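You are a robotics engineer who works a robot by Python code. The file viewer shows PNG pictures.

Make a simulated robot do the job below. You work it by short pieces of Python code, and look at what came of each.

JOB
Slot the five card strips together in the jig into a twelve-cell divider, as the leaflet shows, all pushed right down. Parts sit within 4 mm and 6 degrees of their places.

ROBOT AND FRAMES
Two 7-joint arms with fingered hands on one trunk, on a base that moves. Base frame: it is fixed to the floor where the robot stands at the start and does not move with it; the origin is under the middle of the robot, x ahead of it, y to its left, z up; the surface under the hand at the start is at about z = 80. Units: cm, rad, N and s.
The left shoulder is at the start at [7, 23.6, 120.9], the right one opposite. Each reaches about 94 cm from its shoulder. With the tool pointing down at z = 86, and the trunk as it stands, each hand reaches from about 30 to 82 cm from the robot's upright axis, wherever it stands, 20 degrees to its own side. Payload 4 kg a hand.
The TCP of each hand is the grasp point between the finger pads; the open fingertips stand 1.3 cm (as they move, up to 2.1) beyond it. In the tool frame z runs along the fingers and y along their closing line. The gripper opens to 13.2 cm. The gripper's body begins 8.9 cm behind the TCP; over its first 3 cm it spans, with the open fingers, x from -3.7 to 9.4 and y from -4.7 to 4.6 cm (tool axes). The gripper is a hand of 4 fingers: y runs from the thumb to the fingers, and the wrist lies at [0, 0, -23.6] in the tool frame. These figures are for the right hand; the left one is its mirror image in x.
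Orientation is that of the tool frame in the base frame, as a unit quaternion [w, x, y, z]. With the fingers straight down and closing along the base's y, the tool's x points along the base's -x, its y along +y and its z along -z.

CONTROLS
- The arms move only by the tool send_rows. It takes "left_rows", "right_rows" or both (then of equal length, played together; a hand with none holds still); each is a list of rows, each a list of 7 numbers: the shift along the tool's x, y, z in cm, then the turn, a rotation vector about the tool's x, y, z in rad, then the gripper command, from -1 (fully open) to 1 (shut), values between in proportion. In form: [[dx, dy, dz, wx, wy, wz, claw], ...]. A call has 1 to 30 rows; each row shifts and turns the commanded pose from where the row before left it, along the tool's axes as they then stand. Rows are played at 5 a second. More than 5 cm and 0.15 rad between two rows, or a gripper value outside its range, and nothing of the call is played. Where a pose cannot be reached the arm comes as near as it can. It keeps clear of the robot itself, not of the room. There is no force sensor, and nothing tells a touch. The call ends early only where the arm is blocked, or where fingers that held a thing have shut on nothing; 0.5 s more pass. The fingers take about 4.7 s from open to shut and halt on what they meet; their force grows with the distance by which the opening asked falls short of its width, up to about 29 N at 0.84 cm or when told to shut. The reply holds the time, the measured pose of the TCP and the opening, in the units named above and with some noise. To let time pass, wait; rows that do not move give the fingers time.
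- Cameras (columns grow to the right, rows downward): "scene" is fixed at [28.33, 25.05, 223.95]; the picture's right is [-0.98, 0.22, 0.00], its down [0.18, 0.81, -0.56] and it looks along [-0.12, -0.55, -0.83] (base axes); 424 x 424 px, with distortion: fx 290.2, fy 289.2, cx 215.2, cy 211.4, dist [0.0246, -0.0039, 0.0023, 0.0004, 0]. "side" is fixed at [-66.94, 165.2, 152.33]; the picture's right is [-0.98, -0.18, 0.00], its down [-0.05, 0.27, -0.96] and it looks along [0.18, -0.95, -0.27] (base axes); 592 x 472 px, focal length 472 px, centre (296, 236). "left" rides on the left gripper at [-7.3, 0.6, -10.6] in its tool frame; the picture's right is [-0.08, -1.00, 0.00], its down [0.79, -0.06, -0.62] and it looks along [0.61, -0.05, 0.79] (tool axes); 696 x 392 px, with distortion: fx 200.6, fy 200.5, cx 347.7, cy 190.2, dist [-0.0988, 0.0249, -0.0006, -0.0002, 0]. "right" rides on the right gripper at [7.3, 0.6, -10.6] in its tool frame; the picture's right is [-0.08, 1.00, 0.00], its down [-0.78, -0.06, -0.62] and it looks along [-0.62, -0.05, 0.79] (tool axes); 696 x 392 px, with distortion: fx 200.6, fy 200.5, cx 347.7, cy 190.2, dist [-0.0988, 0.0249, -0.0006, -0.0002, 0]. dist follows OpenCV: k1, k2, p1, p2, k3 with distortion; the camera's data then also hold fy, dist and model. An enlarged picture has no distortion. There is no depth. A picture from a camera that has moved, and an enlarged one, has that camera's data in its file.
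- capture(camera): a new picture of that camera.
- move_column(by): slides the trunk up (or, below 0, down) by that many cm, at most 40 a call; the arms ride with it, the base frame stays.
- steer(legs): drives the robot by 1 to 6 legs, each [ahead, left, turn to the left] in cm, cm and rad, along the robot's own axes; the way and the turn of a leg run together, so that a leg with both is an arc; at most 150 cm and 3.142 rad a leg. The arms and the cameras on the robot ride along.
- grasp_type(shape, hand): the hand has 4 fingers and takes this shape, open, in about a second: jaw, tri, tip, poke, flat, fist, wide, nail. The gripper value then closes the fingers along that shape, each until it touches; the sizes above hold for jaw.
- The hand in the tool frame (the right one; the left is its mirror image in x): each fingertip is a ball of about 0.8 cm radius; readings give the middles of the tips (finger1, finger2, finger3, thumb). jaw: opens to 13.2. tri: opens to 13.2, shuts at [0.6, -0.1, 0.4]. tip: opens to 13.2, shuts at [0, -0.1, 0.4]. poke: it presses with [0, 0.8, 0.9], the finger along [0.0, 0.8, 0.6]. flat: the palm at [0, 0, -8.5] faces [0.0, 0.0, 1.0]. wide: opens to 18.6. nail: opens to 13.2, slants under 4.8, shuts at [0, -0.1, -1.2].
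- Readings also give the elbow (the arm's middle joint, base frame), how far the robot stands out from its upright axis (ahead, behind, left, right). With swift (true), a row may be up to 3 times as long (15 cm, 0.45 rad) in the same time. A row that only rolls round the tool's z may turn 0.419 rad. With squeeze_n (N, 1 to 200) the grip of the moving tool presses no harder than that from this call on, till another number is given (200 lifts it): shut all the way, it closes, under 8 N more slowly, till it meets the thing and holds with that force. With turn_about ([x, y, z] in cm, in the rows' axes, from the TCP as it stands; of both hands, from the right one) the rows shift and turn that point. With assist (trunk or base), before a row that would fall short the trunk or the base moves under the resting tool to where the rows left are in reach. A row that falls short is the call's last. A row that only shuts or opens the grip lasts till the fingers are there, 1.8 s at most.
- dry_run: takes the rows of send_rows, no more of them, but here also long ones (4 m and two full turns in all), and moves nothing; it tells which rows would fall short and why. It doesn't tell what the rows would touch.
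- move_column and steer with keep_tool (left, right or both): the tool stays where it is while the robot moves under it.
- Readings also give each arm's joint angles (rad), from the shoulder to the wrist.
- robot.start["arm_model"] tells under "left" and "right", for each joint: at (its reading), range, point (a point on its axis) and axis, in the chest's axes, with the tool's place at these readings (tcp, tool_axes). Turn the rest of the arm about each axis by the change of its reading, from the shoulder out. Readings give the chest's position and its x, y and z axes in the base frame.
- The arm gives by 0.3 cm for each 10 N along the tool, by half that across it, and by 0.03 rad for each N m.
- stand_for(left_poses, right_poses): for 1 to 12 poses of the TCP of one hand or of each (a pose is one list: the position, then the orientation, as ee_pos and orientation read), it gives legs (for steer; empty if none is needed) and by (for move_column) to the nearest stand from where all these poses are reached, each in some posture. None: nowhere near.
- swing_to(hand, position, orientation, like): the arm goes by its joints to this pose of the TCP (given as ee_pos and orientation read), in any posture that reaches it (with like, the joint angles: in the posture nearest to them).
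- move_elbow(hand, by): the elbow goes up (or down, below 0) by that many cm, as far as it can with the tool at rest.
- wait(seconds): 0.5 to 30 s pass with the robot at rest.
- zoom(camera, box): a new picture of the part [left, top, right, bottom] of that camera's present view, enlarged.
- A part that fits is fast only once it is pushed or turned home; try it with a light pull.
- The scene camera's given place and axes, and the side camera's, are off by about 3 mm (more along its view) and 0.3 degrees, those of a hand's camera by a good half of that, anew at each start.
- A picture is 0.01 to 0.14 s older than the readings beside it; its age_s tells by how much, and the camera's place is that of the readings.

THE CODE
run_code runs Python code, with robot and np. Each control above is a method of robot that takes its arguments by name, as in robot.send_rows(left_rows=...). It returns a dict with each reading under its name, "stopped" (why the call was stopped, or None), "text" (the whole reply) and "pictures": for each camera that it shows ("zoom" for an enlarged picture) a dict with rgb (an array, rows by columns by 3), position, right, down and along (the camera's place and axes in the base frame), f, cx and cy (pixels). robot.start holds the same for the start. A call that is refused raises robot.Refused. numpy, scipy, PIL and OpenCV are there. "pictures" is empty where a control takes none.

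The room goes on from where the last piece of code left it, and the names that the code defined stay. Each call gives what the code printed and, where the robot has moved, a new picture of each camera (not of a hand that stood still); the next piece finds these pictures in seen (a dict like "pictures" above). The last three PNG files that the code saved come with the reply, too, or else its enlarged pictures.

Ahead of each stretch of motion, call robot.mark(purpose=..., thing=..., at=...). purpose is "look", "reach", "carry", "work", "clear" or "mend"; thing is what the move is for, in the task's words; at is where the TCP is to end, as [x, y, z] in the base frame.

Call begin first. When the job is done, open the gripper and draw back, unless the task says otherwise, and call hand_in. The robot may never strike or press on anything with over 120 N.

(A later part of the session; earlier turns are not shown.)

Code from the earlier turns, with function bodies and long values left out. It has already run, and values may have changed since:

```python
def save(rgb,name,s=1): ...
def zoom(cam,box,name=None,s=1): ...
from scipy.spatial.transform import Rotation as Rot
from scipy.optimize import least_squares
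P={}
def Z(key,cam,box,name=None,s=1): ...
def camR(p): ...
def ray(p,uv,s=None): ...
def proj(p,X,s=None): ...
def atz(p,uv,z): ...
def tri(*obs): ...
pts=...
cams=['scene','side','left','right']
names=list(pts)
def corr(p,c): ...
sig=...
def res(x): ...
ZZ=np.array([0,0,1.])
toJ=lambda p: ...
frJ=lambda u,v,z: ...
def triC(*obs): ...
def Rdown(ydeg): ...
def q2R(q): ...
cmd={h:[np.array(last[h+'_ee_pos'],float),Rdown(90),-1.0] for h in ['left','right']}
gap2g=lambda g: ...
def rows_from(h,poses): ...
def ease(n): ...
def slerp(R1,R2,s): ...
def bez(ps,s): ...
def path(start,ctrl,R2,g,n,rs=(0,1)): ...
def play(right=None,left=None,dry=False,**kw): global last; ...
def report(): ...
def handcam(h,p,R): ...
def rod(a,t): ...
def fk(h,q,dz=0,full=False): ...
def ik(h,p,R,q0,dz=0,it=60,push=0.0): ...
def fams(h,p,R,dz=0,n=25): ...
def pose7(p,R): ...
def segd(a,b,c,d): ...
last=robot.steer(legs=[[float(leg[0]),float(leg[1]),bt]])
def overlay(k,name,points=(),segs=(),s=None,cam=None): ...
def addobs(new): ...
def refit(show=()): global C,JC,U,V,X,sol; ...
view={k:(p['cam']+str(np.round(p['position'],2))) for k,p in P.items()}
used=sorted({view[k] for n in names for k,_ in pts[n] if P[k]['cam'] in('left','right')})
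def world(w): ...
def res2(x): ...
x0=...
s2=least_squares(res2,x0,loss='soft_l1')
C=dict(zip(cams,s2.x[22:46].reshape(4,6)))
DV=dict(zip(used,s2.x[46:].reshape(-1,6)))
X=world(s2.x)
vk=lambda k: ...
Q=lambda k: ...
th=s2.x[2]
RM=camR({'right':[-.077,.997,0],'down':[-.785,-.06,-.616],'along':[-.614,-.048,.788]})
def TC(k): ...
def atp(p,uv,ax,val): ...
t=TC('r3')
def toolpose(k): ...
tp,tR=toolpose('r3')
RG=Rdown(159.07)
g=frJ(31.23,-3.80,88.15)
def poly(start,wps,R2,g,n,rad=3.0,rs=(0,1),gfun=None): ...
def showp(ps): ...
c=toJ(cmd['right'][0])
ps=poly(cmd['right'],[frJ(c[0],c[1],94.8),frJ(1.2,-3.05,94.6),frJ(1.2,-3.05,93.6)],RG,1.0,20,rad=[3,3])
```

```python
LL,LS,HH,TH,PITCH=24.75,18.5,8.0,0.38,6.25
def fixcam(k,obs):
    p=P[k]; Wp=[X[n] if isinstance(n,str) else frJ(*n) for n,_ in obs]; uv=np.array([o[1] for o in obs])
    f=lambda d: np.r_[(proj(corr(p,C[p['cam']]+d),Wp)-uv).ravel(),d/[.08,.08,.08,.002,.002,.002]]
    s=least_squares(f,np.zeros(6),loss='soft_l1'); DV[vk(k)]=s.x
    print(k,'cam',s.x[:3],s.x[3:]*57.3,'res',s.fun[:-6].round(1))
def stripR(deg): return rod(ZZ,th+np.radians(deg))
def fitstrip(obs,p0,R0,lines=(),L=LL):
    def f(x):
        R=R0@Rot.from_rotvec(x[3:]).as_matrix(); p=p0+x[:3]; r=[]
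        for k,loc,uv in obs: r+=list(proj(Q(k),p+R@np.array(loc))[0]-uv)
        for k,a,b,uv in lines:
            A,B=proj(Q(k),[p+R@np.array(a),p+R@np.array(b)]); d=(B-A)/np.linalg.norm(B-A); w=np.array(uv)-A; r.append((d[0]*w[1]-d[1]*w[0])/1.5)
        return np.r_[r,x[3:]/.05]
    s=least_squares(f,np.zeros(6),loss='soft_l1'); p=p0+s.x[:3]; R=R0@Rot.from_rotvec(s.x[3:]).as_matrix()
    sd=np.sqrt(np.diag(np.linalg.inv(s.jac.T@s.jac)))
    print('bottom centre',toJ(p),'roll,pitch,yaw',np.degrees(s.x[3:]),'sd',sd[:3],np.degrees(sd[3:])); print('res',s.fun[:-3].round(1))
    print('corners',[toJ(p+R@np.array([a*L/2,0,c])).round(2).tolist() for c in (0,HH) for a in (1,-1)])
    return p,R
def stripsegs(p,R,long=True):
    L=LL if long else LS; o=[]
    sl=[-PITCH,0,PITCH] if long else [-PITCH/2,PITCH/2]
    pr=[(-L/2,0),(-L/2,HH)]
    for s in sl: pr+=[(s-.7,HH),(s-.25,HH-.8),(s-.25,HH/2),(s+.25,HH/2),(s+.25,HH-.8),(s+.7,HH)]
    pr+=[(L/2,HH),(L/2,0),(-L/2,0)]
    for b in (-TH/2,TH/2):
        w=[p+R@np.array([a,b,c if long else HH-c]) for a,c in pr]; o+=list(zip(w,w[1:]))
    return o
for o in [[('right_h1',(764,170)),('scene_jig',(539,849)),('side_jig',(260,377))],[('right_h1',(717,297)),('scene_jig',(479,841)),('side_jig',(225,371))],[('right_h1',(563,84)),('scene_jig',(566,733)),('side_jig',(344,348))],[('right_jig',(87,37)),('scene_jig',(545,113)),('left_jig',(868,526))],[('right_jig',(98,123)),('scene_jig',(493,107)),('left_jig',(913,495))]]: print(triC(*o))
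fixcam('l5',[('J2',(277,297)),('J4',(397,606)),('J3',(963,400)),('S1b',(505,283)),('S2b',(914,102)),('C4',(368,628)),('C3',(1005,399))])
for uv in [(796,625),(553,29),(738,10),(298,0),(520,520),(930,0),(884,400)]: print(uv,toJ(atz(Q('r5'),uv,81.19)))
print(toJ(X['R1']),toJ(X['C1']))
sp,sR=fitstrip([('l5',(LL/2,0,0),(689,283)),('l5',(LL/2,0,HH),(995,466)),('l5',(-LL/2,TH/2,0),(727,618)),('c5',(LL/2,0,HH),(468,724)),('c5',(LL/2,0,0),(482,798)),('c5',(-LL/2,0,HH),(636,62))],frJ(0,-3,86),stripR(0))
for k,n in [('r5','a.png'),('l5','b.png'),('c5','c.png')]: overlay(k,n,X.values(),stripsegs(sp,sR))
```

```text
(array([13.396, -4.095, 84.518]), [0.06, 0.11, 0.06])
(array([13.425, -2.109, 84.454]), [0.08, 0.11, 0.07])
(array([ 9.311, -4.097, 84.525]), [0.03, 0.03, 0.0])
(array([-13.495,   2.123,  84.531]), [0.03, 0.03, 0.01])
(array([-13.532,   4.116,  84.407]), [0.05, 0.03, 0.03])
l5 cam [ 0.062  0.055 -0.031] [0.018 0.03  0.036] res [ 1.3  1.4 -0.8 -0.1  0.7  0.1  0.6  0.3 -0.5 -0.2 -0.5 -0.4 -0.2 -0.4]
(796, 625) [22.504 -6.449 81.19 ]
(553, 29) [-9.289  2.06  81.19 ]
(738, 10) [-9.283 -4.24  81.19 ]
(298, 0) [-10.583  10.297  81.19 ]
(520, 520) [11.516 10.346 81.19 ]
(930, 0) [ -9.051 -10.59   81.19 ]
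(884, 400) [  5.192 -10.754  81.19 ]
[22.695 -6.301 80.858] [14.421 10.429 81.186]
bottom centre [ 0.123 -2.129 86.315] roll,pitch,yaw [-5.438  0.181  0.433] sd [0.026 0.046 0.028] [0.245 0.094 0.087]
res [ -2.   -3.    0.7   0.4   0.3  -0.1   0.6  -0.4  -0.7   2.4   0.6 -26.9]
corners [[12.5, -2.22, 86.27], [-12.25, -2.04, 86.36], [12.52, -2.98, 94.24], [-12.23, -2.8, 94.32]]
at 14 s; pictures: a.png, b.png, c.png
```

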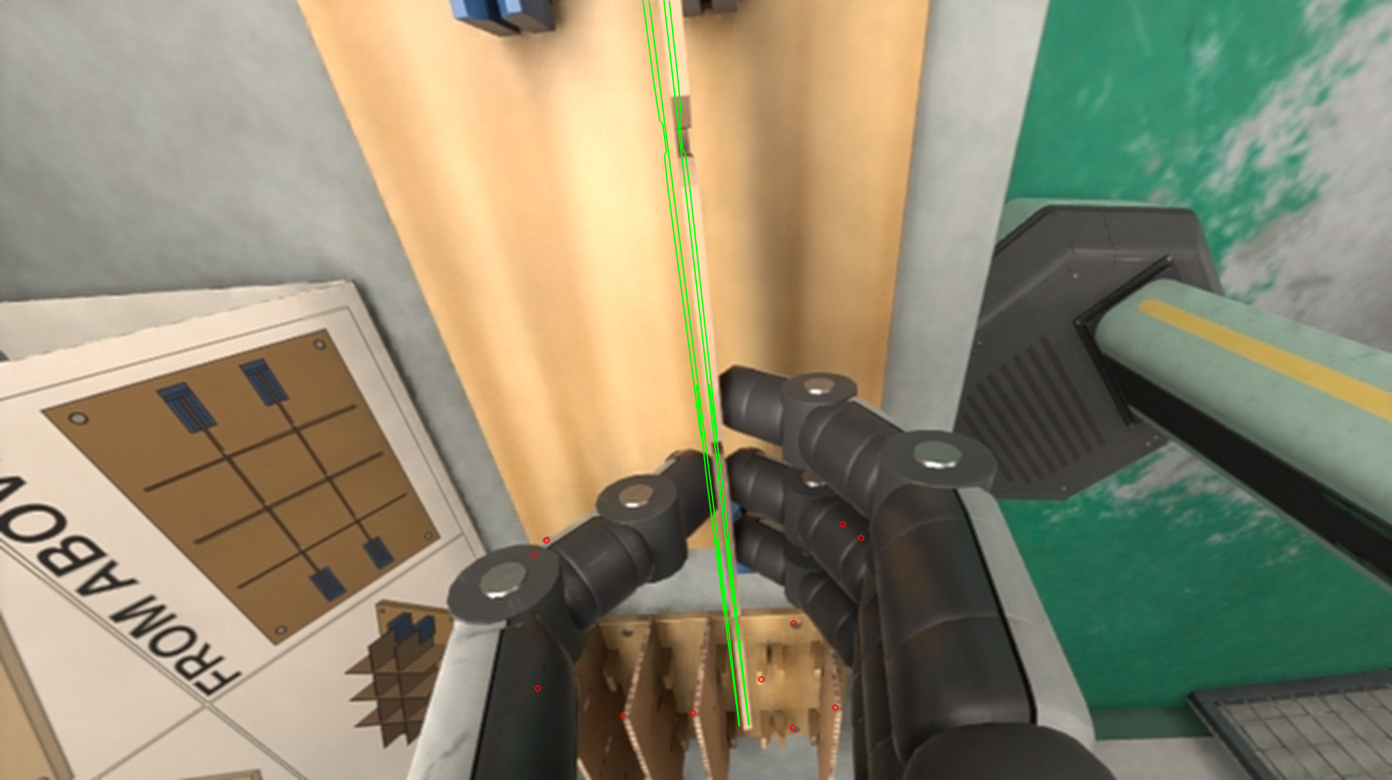

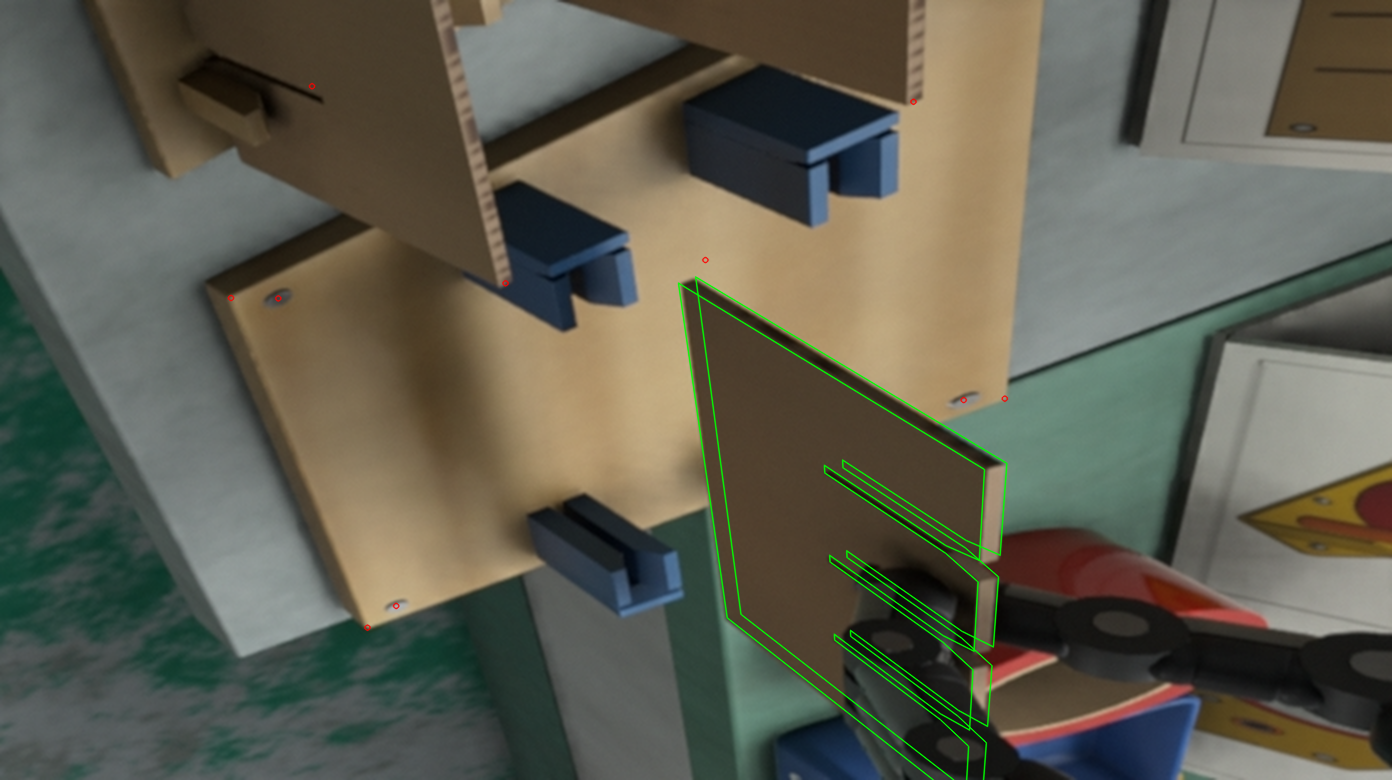

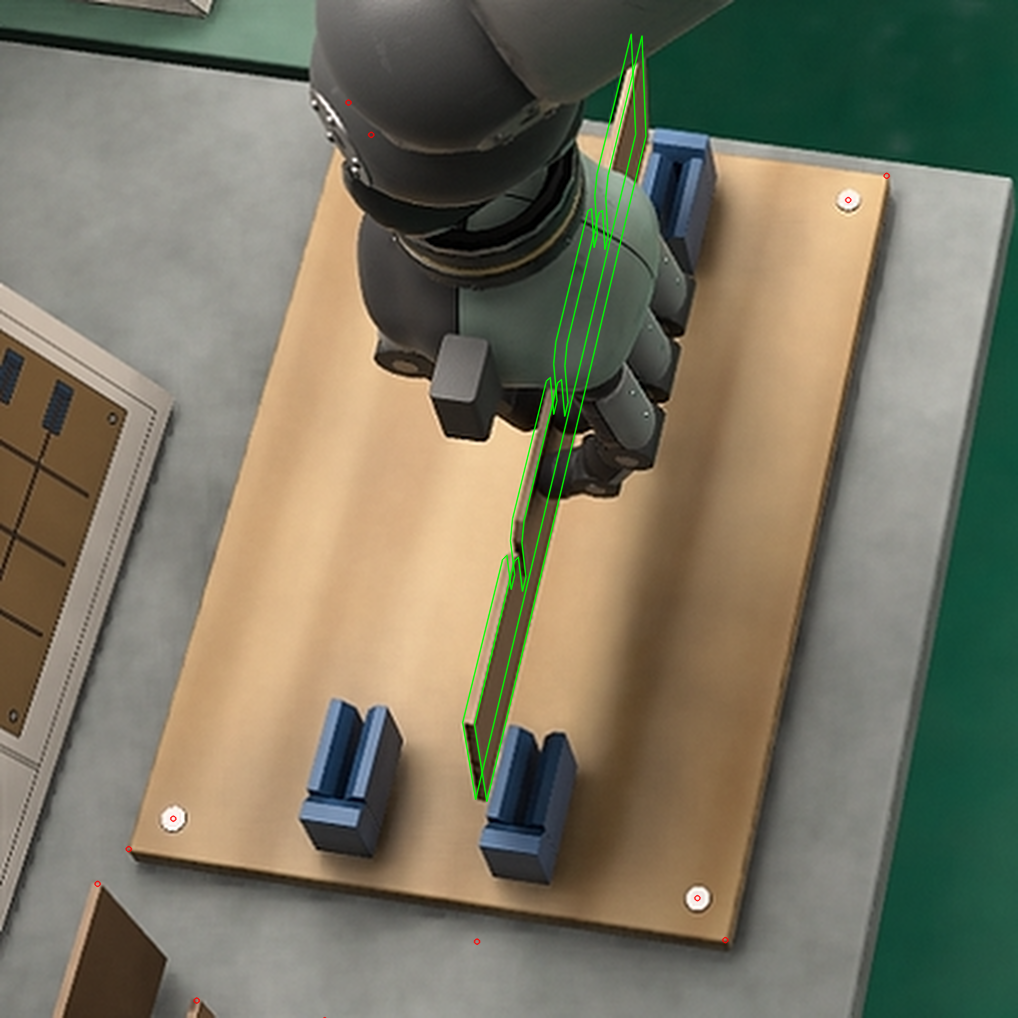

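```python
TH=0.32; PITCH=6.21
def lined(cam,a,b,uv):
    # distance in px of uv from the picture of the line a-b
    n=np.cross(np.array(a)-cam['position'],np.array(b)-cam['position'])@camR(cam); s=cam['s']
    x=np.array([(uv[0]/s-cam['cx'])/cam['f'],(uv[1]/s-cam['cy'])/cam['f'],1]); return n@x/np.hypot(n[0],n[1])*cam['f']*s
def fixcam(k,obs,lines=()):
    p=P[k]; w=lambda n: X[n] if isinstance(n,str) else frJ(*n); Wp=[w(n) for n,_ in obs]; uv=np.array([o[1] for o in obs])
    def f(d):
        c=corr(p,C[p['cam']]+d); return np.r_[(proj(c,Wp)-uv).ravel(),[lined(c,w(a),w(b),q) for a,b,q in lines],d/[.08,.08,.08,.002,.002,.002]]
    s=least_squares(f,np.zeros(6),loss='soft_l1'); DV[vk(k)]=s.x
    print(k,'cam',s.x[:3],s.x[3:]*57.3,'res',s.fun[:-6].round(1))
def fitstrip(obs,p0,R0,lines=(),L=LL):
    cs={k:Q(k) for k in {o[0] for o in list(obs)+list(lines)}}
    def f(x):
        R=R0@Rot.from_rotvec(x[3:]).as_matrix(); p=p0+x[:3]; r=[]
        for k,loc,uv in obs: r+=list(proj(cs[k],p+R@np.array(loc))[0]-uv)
        for k,a,b,uv in lines: r.append(lined(cs[k],p+R@np.array(a),p+R@np.array(b),uv)/(2.5 if k[0]=='r' else 1))
        return np.r_[r,x[3:]/.1]
    s=least_squares(f,np.zeros(6),loss='soft_l1'); p=p0+s.x[:3]; R=R0@Rot.from_rotvec(s.x[3:]).as_matrix()
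    sd=np.sqrt(np.diag(np.linalg.inv(s.jac.T@s.jac)))
    print('bottom centre',toJ(p),'roll,pitch,yaw',np.degrees(s.x[3:]),'sd',sd[:3],np.degrees(sd[3:])); print('res',s.fun[:-3].round(1))
    print('corners',[toJ(p+R@np.array([a*L/2,0,c])).round(2).tolist() for c in (0,HH) for a in (1,-1)])
    return p,R
fixcam('r5',[('R1',(796,625)),((-9.3,2.11,81.19),(553,29)),((-9.3,-4.1,81.19),(738,10))],[('C1','C3',(298,0)),('C1','C3',(520,520)),('C2','C4',(930,0)),('C2','C4',(884,400))])
top=lambda L:((-L/2,0,HH),(L/2,0,HH))
sp,sR=fitstrip([('l5',(LL/2,0,0),(689,283)),('l5',(LL/2,0,HH),(995,466)),('l5',(-LL/2,TH/2,0),(727,618)),('c5',(LL/2,0,HH),(468,724)),('c5',(LL/2,0,0),(482,798)),('r5',(LL/2,0,HH),(748,730))],frJ(0,-3,86),stripR(0),[('r5',*top(LL),(670,0)),('r5',*top(LL),(717,443)),('c5',*top(LL),(628,72))])
def inhand(sp,sR):
    p,R=cmd['right'][:2]; print('strip in hand',R.T@(sp-p),np.degrees(Rot.from_matrix(R.T@sR@np.diag([-1,1,-1])).as_rotvec())); return R.T@(sp-p),R.T@sR
hp,hR=inhand(sp,sR)
def toolfor(sp,sR):
    R=sR@hR.T; return sp-R@hp,R
for z in (85.2,81.19):
    p,R=toolfor(frJ(0,-3.105,z),stripR(0)); print(toJ(p),np.degrees(Rot.from_matrix(RG.T@R).as_rotvec()))
```

```text
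r5 cam [-0.098 -0.04   0.071] [ 0.062 -0.104 -0.031] res [-0.2 -0.4  2.   0.1 -0.1 -0.2  0.7 -0.3  0.   2.9]
bottom centre [ 0.128 -2.158 86.341] roll,pitch,yaw [-5.563  0.174  0.321] sd [0.026 0.04  0.027] [0.221 0.114 0.095]
res [-1.1 -2.5  0.9  1.4  0.3  0.6  1.1 -0.5 -0.8  2.3  0.  -1.5 -0.9 -0.2  1.4]
corners [[12.5, -2.22, 86.3], [-12.25, -2.09, 86.38], [12.53, -3.0, 94.26], [-12.22, -2.87, 94.34]]
strip in hand [ 1.072 -0.892  7.259] [ 5.563  0.176 -0.283]
[ 1.052 -3.283 92.514] [-5.562 -0.178  0.321]
[ 1.052 -3.283 88.504] [-5.562 -0.178  0.321]
at 14 s; pictures: none, as the robot has not moved
```

```python
p1,R1=toolfor(frJ(0,-3.105,85.5),stripR(0)); p2,_=toolfor(frJ(0,-3.105,84.6),stripR(0))
ps=path(cmd['right'],[p1],R1,1.,4)+[((p1+p2)/2,R1,1.),(p2,R1,1.)]
play(ps)
Z('r6','right',[200,0,470,290],'a.png',2); Z('l6','left',[570,140,696,260],'b.png',2); Z('c6','scene',[132,240,203,311],'c.png',2.4);
```

```text
right_rows 6 max step 0.45 0.033
t 15.6 stopped None
J pos [ 1.041 -3.201 92.01 ] cmd [ 1.052 -3.283 91.914] rot err deg (tool) [-0.001 -0.03  -0.033]
gap 0.03 tips [[2.28, 0.69, 0.57], [-0.03, 0.68, 0.42], [-2.31, 0.53, 0.51], [-0.05, -0.82, 0.24]]
joints [0.438, 2.201, -1.0, 2.004, -0.986, 0.396, -0.794] elbow [14.36, -34.01, 137.99] chest [-3.19, 15.75, 120.79]
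at 16 s; pictures: scene, right, side, a.png, b.png, c.png
```

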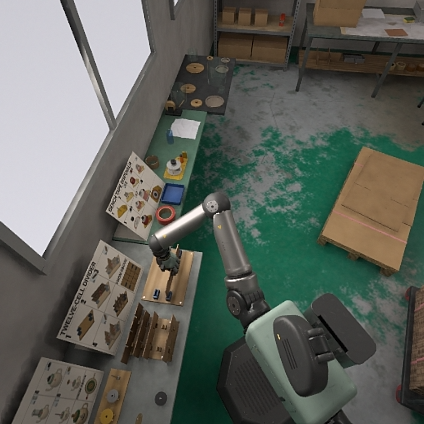

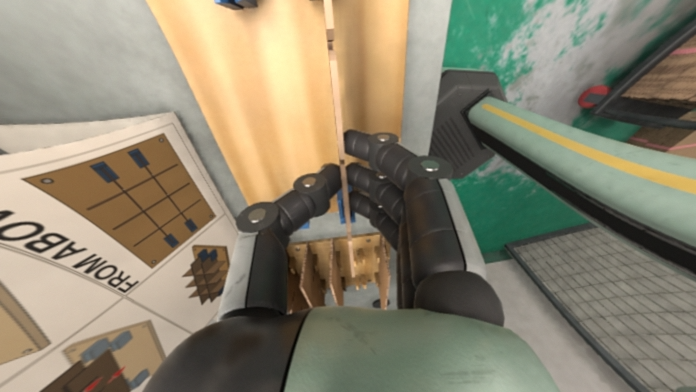

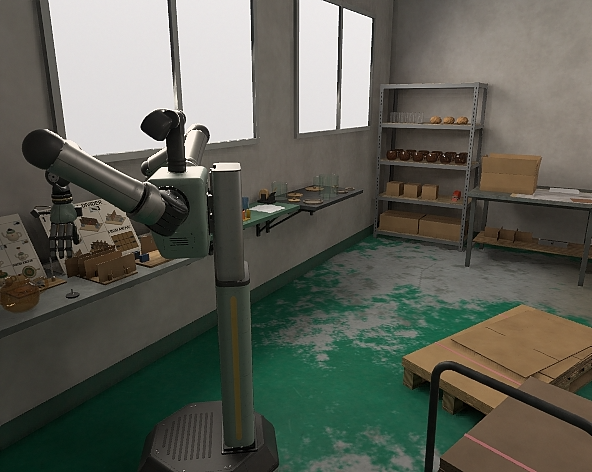

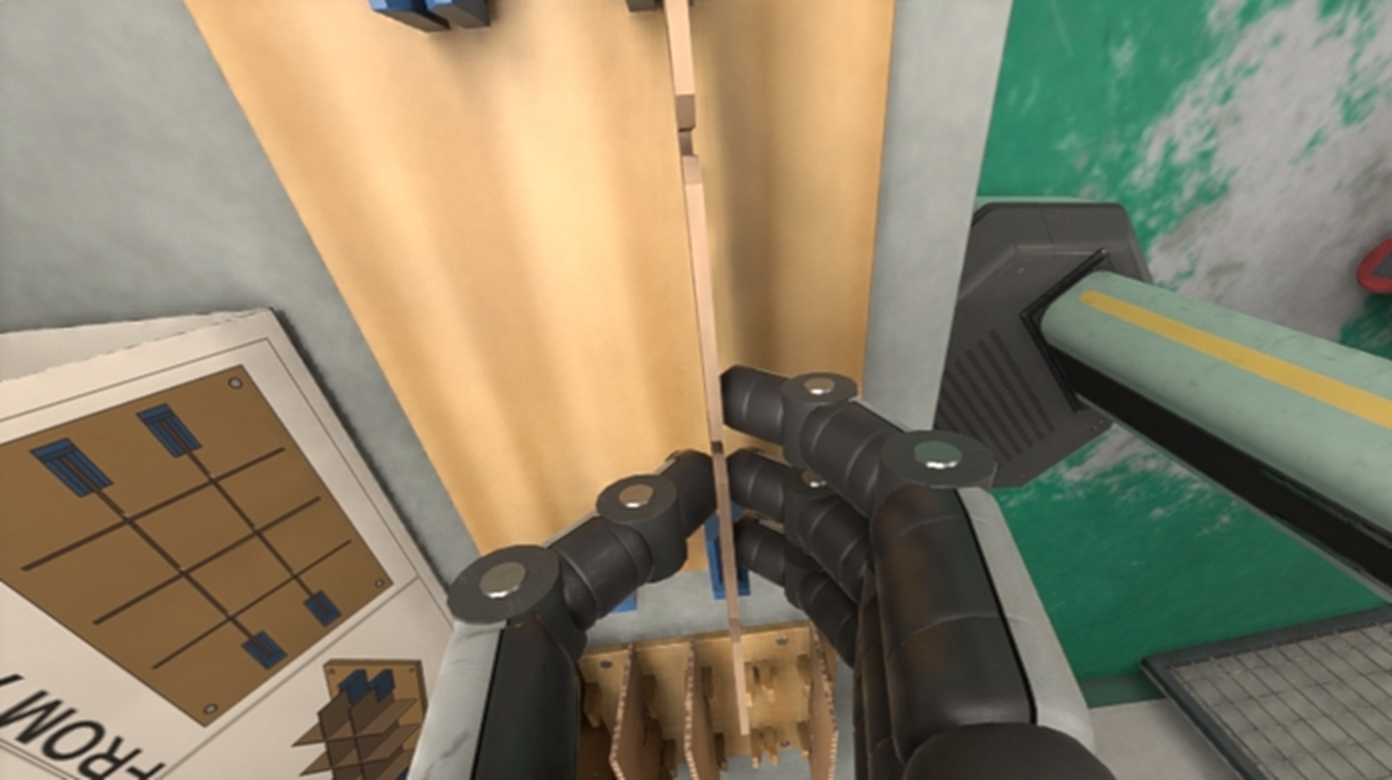

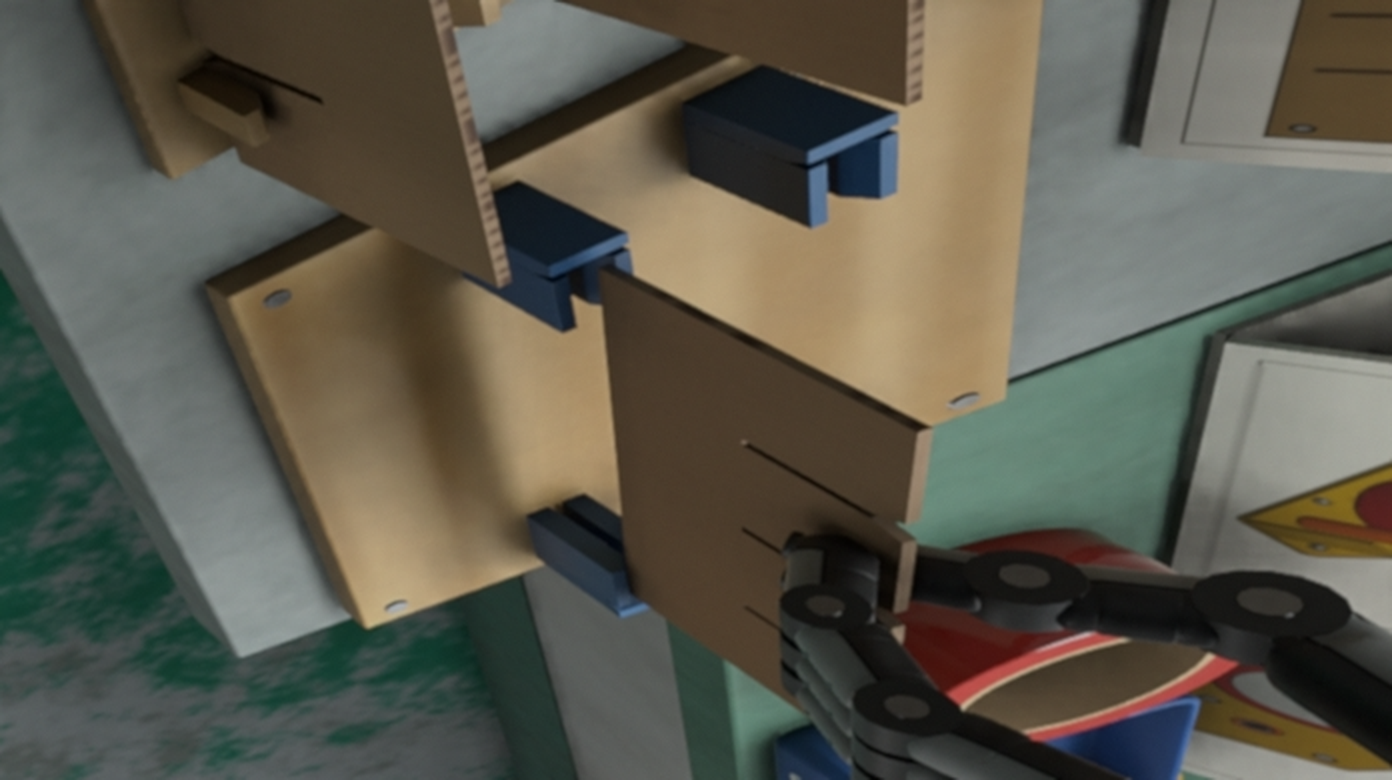

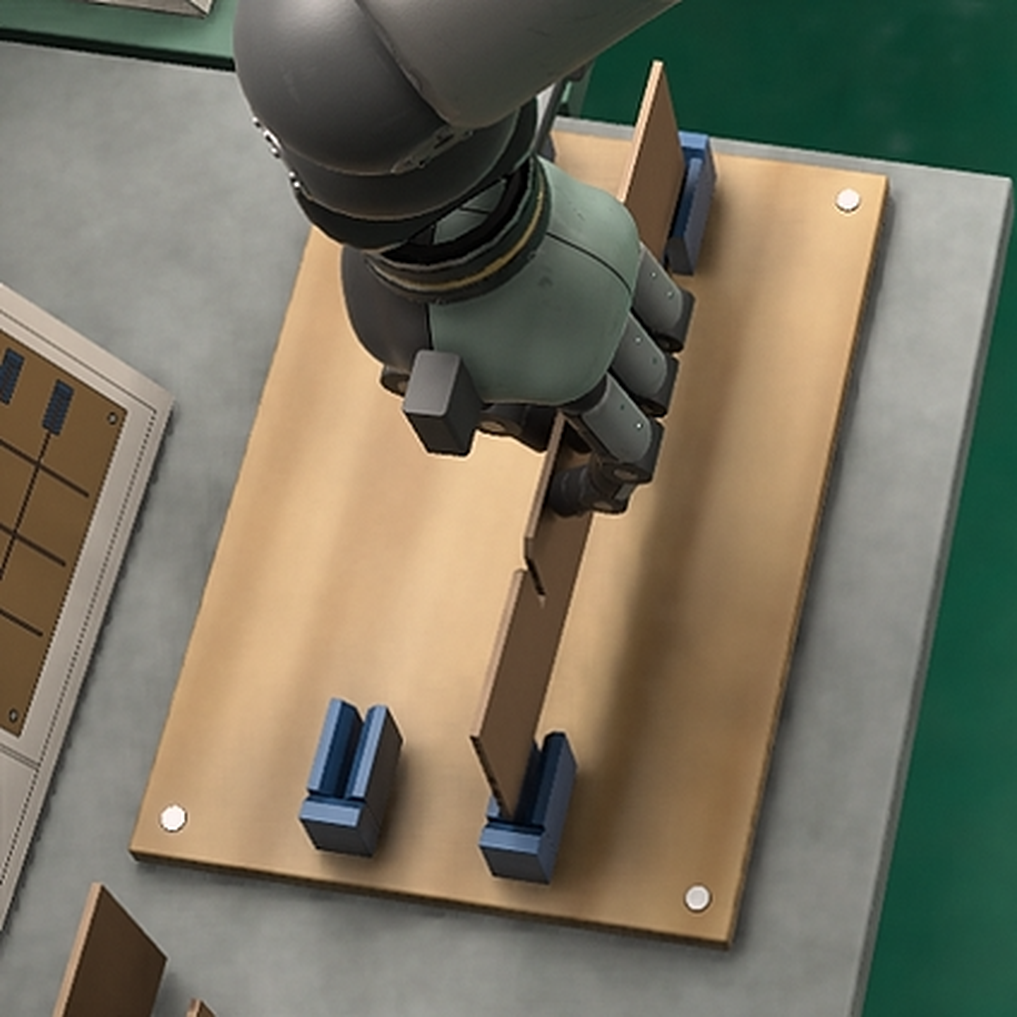

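```python
LFIX=[('J2',(277,297.5)),('J4',(397,606)),('J3',(963,400)),('S1b',(505,283)),('S2b',(914,102)),('C4',(368,628)),('C3',(1005,399))]
fixcam('l6',LFIX)
sp,sR=fitstrip([('l6',(LL/2,0,0),(607,268)),('l6',(LL/2,0,HH),(924,429)),('l6',(-LL/2,TH/2,0),(630,592)),('c6',(LL/2,0,HH),(475,738)),('c6',(LL/2,0,0),(510,817)),('c6',(-LL/2,0,HH),(657,62))],frJ(0,-3,86),stripR(0))
hp,hR=inhand(sp,sR)
print(toJ(atz(Q('c6'),(511,826),84.7)),toJ(atz(Q('c6'),(536,730),84.7)),toJ(atz(Q('l6'),(589,256),84.7)),toJ(atz(Q('l6'),(651,606),84.7)))
```

```text
l6 cam [ 0.056  0.064 -0.023] [0.016 0.034 0.042] res [ 1.3  0.9 -0.8 -0.1  0.7  0.1  0.5  0.4 -0.5 -0.2 -0.5 -0.4 -0.2 -0.4]
bottom centre [ 0.196 -3.141 84.539] roll,pitch,yaw [ 0.174 -0.987 -0.81 ] sd [0.031 0.052 0.035] [0.285 0.108 0.096]
res [-4.2 -2.8  0.3  1.2  0.3  0.3 -0.1 -1.7 -1.1  3.3  0.3 -0.4]
corners [[12.57, -2.97, 84.75], [-12.18, -3.32, 84.33], [12.43, -2.94, 92.75], [-12.31, -3.29, 92.32]]
strip in hand [ 0.877 -0.86   7.324] [ 5.387 -0.849  0.479]
[12.729 -3.071 84.7  ] [ 9.405 -3.126 84.7  ] [13.317 -3.216 84.7  ] [-13.124  -3.193  84.7  ]
at 16 s; pictures: none, as the robot has not moved
```

```python
p1,R1=toolfor(frJ(0.05,-3.105,84.3),stripR(0))
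ps=path(cmd['right'],[p1],R1,1.,2)+[(p1-ZZ*d,R1,1.) for d in (.35,.75,1.2,1.7)]
play(ps)
Z('r7','right',[200,0,470,290],'a.png',2); Z('l7','left',[570,140,696,260],'b.png',2); Z('c7','scene',[132,240,203,311],'c.png',2.4);
```

```text
right_rows 6 max step 0.5 0.011
t 17.2 stopped None
J pos [ 1.062 -3.284 90.15 ] cmd [ 1.031 -3.282 89.959] rot err deg (tool) [-0.214 -0.385 -0.116]
gap 0.03 tips [[2.28, 0.69, 0.57], [-0.03, 0.68, 0.42], [-2.25, 0.67, 0.51], [-0.05, -0.82, 0.24]]
joints [0.422, 2.168, -1.019, 2.004, -0.967, 0.347, -0.796] elbow [15.52, -34.5, 137.22] chest [-3.2, 15.74, 120.79]
at 17 s; pictures: scene, right, side, a.png, b.png, c.png
```

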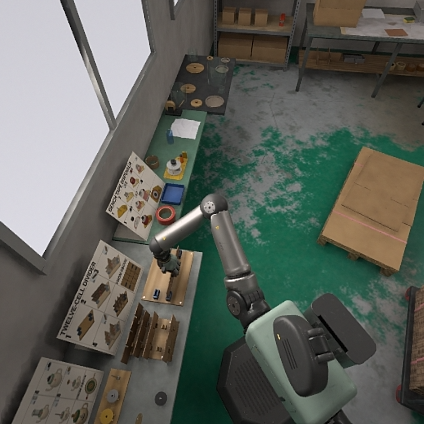

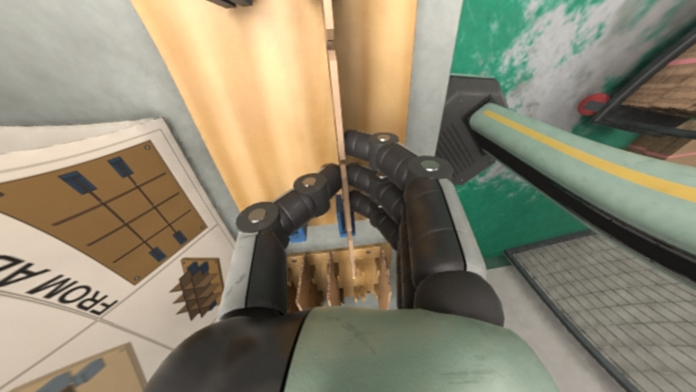

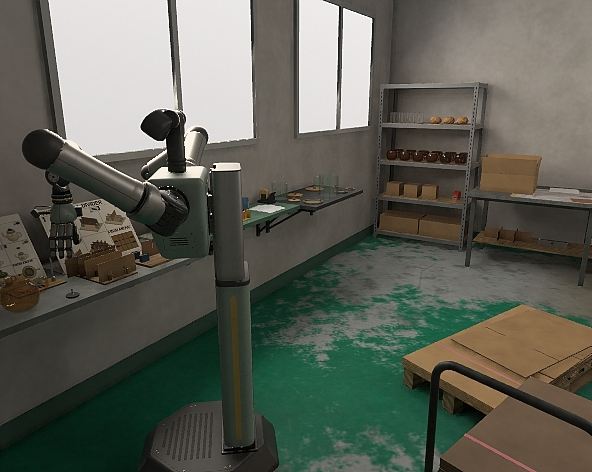

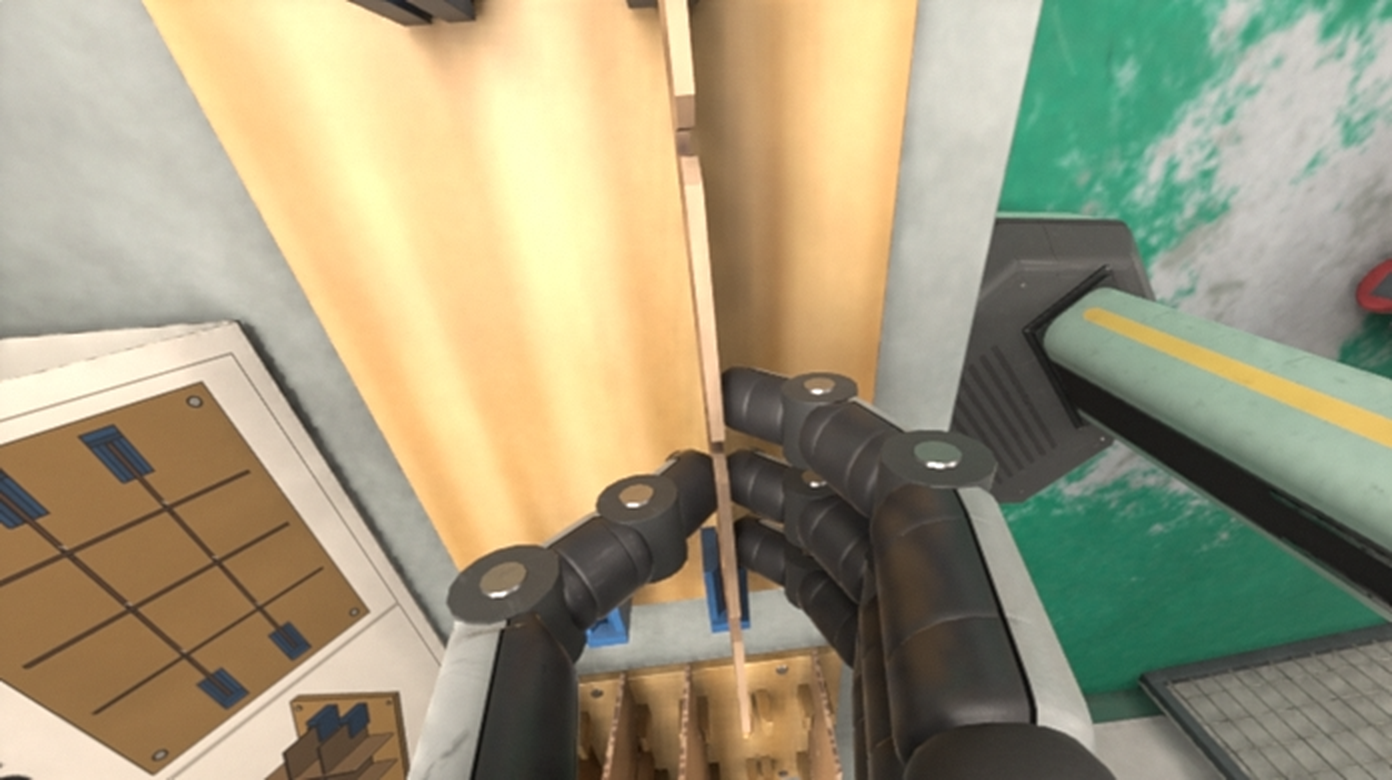

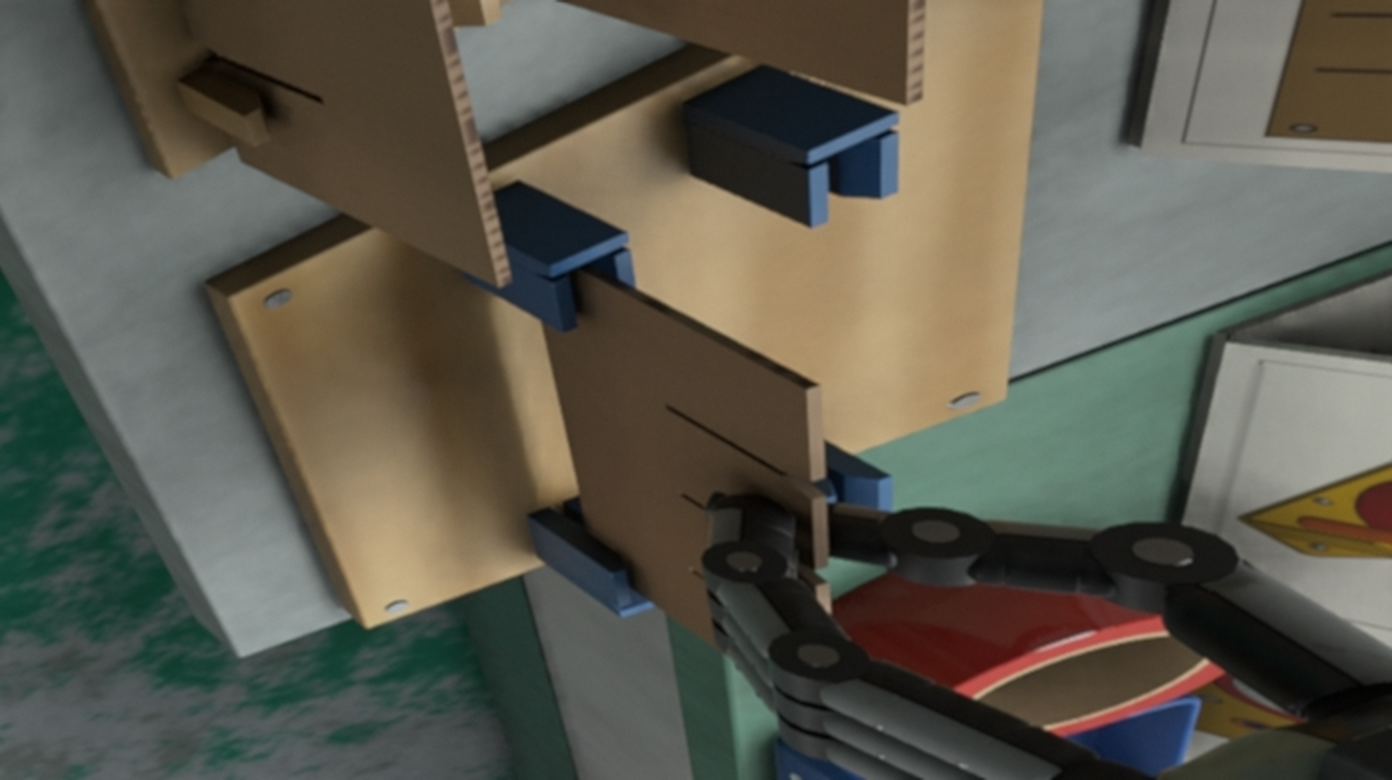

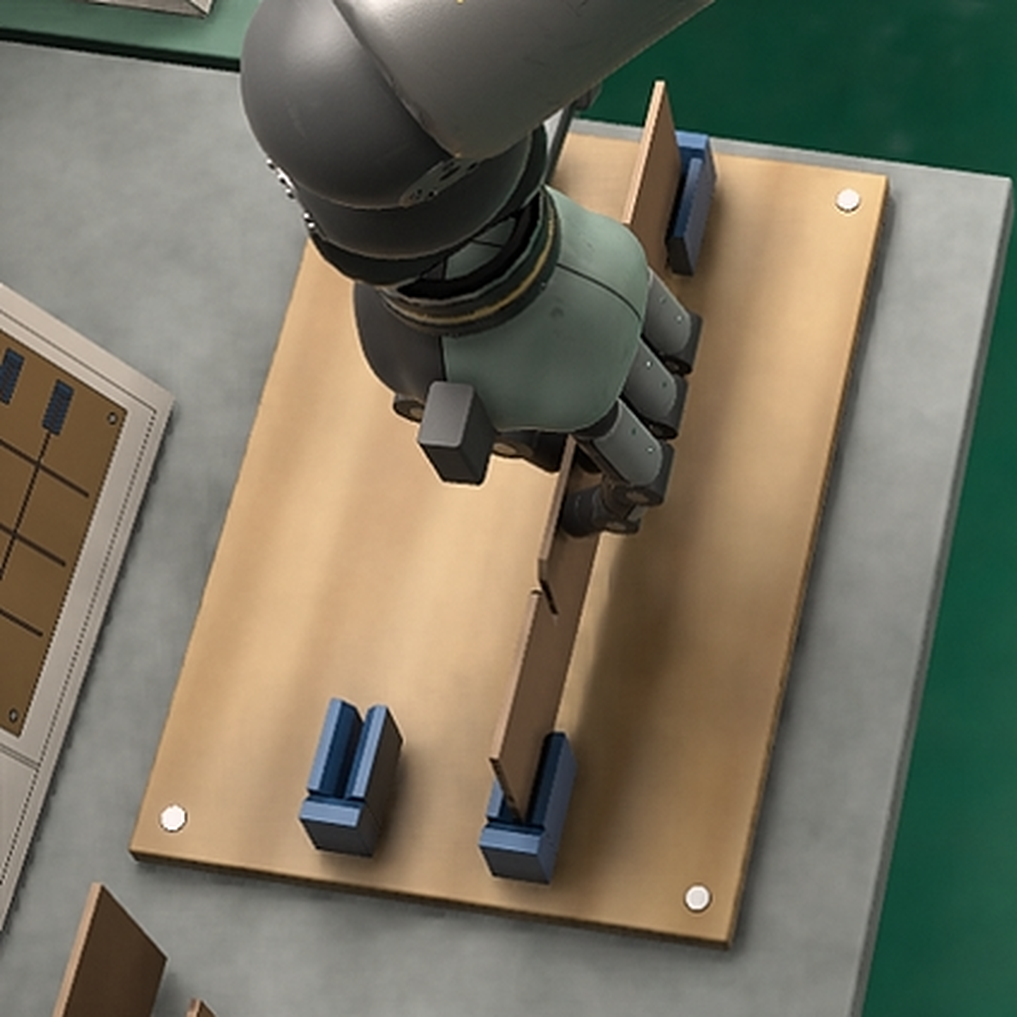

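```python
fixcam('l7',LFIX); print(triC(('l7',(812,386)),('c7',(494,758))))
p1,R1=cmd['right'][:2]
robot.mark(purpose='work',thing='first long card strip',at=(p1-1.65*ZZ).tolist())
play([(p1-ZZ*d,R1,1.) for d in (.4,.9,1.3,1.52,1.65)])
Z('r8','right',[200,0,470,290],'a.png',2); Z('l8','left',[570,140,696,260],'b.png',2); Z('c8','scene',[132,240,203,311],'c.png',2.4);
```

```text
l7 cam [ 0.051  0.061 -0.023] [0.015 0.04  0.042] res [ 1.3  0.9 -0.8 -0.1  0.7  0.1  0.5  0.4 -0.5 -0.2 -0.5 -0.4 -0.2 -0.4]
(array([12.355, -3.227, 90.557]), [0.01, 0.01])
right_rows 5 max step 0.5 0.0
t 18.2 stopped None
J pos [ 1.062 -3.284 88.48 ] cmd [ 1.031 -3.282 88.309] rot err deg (tool) [-0.12  -0.32  -0.112]
gap 0.03 tips [[2.28, 0.69, 0.57], [-0.03, 0.68, 0.42], [-2.25, 0.67, 0.51], [-0.05, -0.82, 0.24]]
joints [0.415, 2.138, -1.04, 1.991, -0.946, 0.319, -0.794] elbow [15.67, -34.67, 136.26] chest [-3.23, 15.79, 120.8]
at 18 s; pictures: scene, right, side, a.png, b.png, c.png
```

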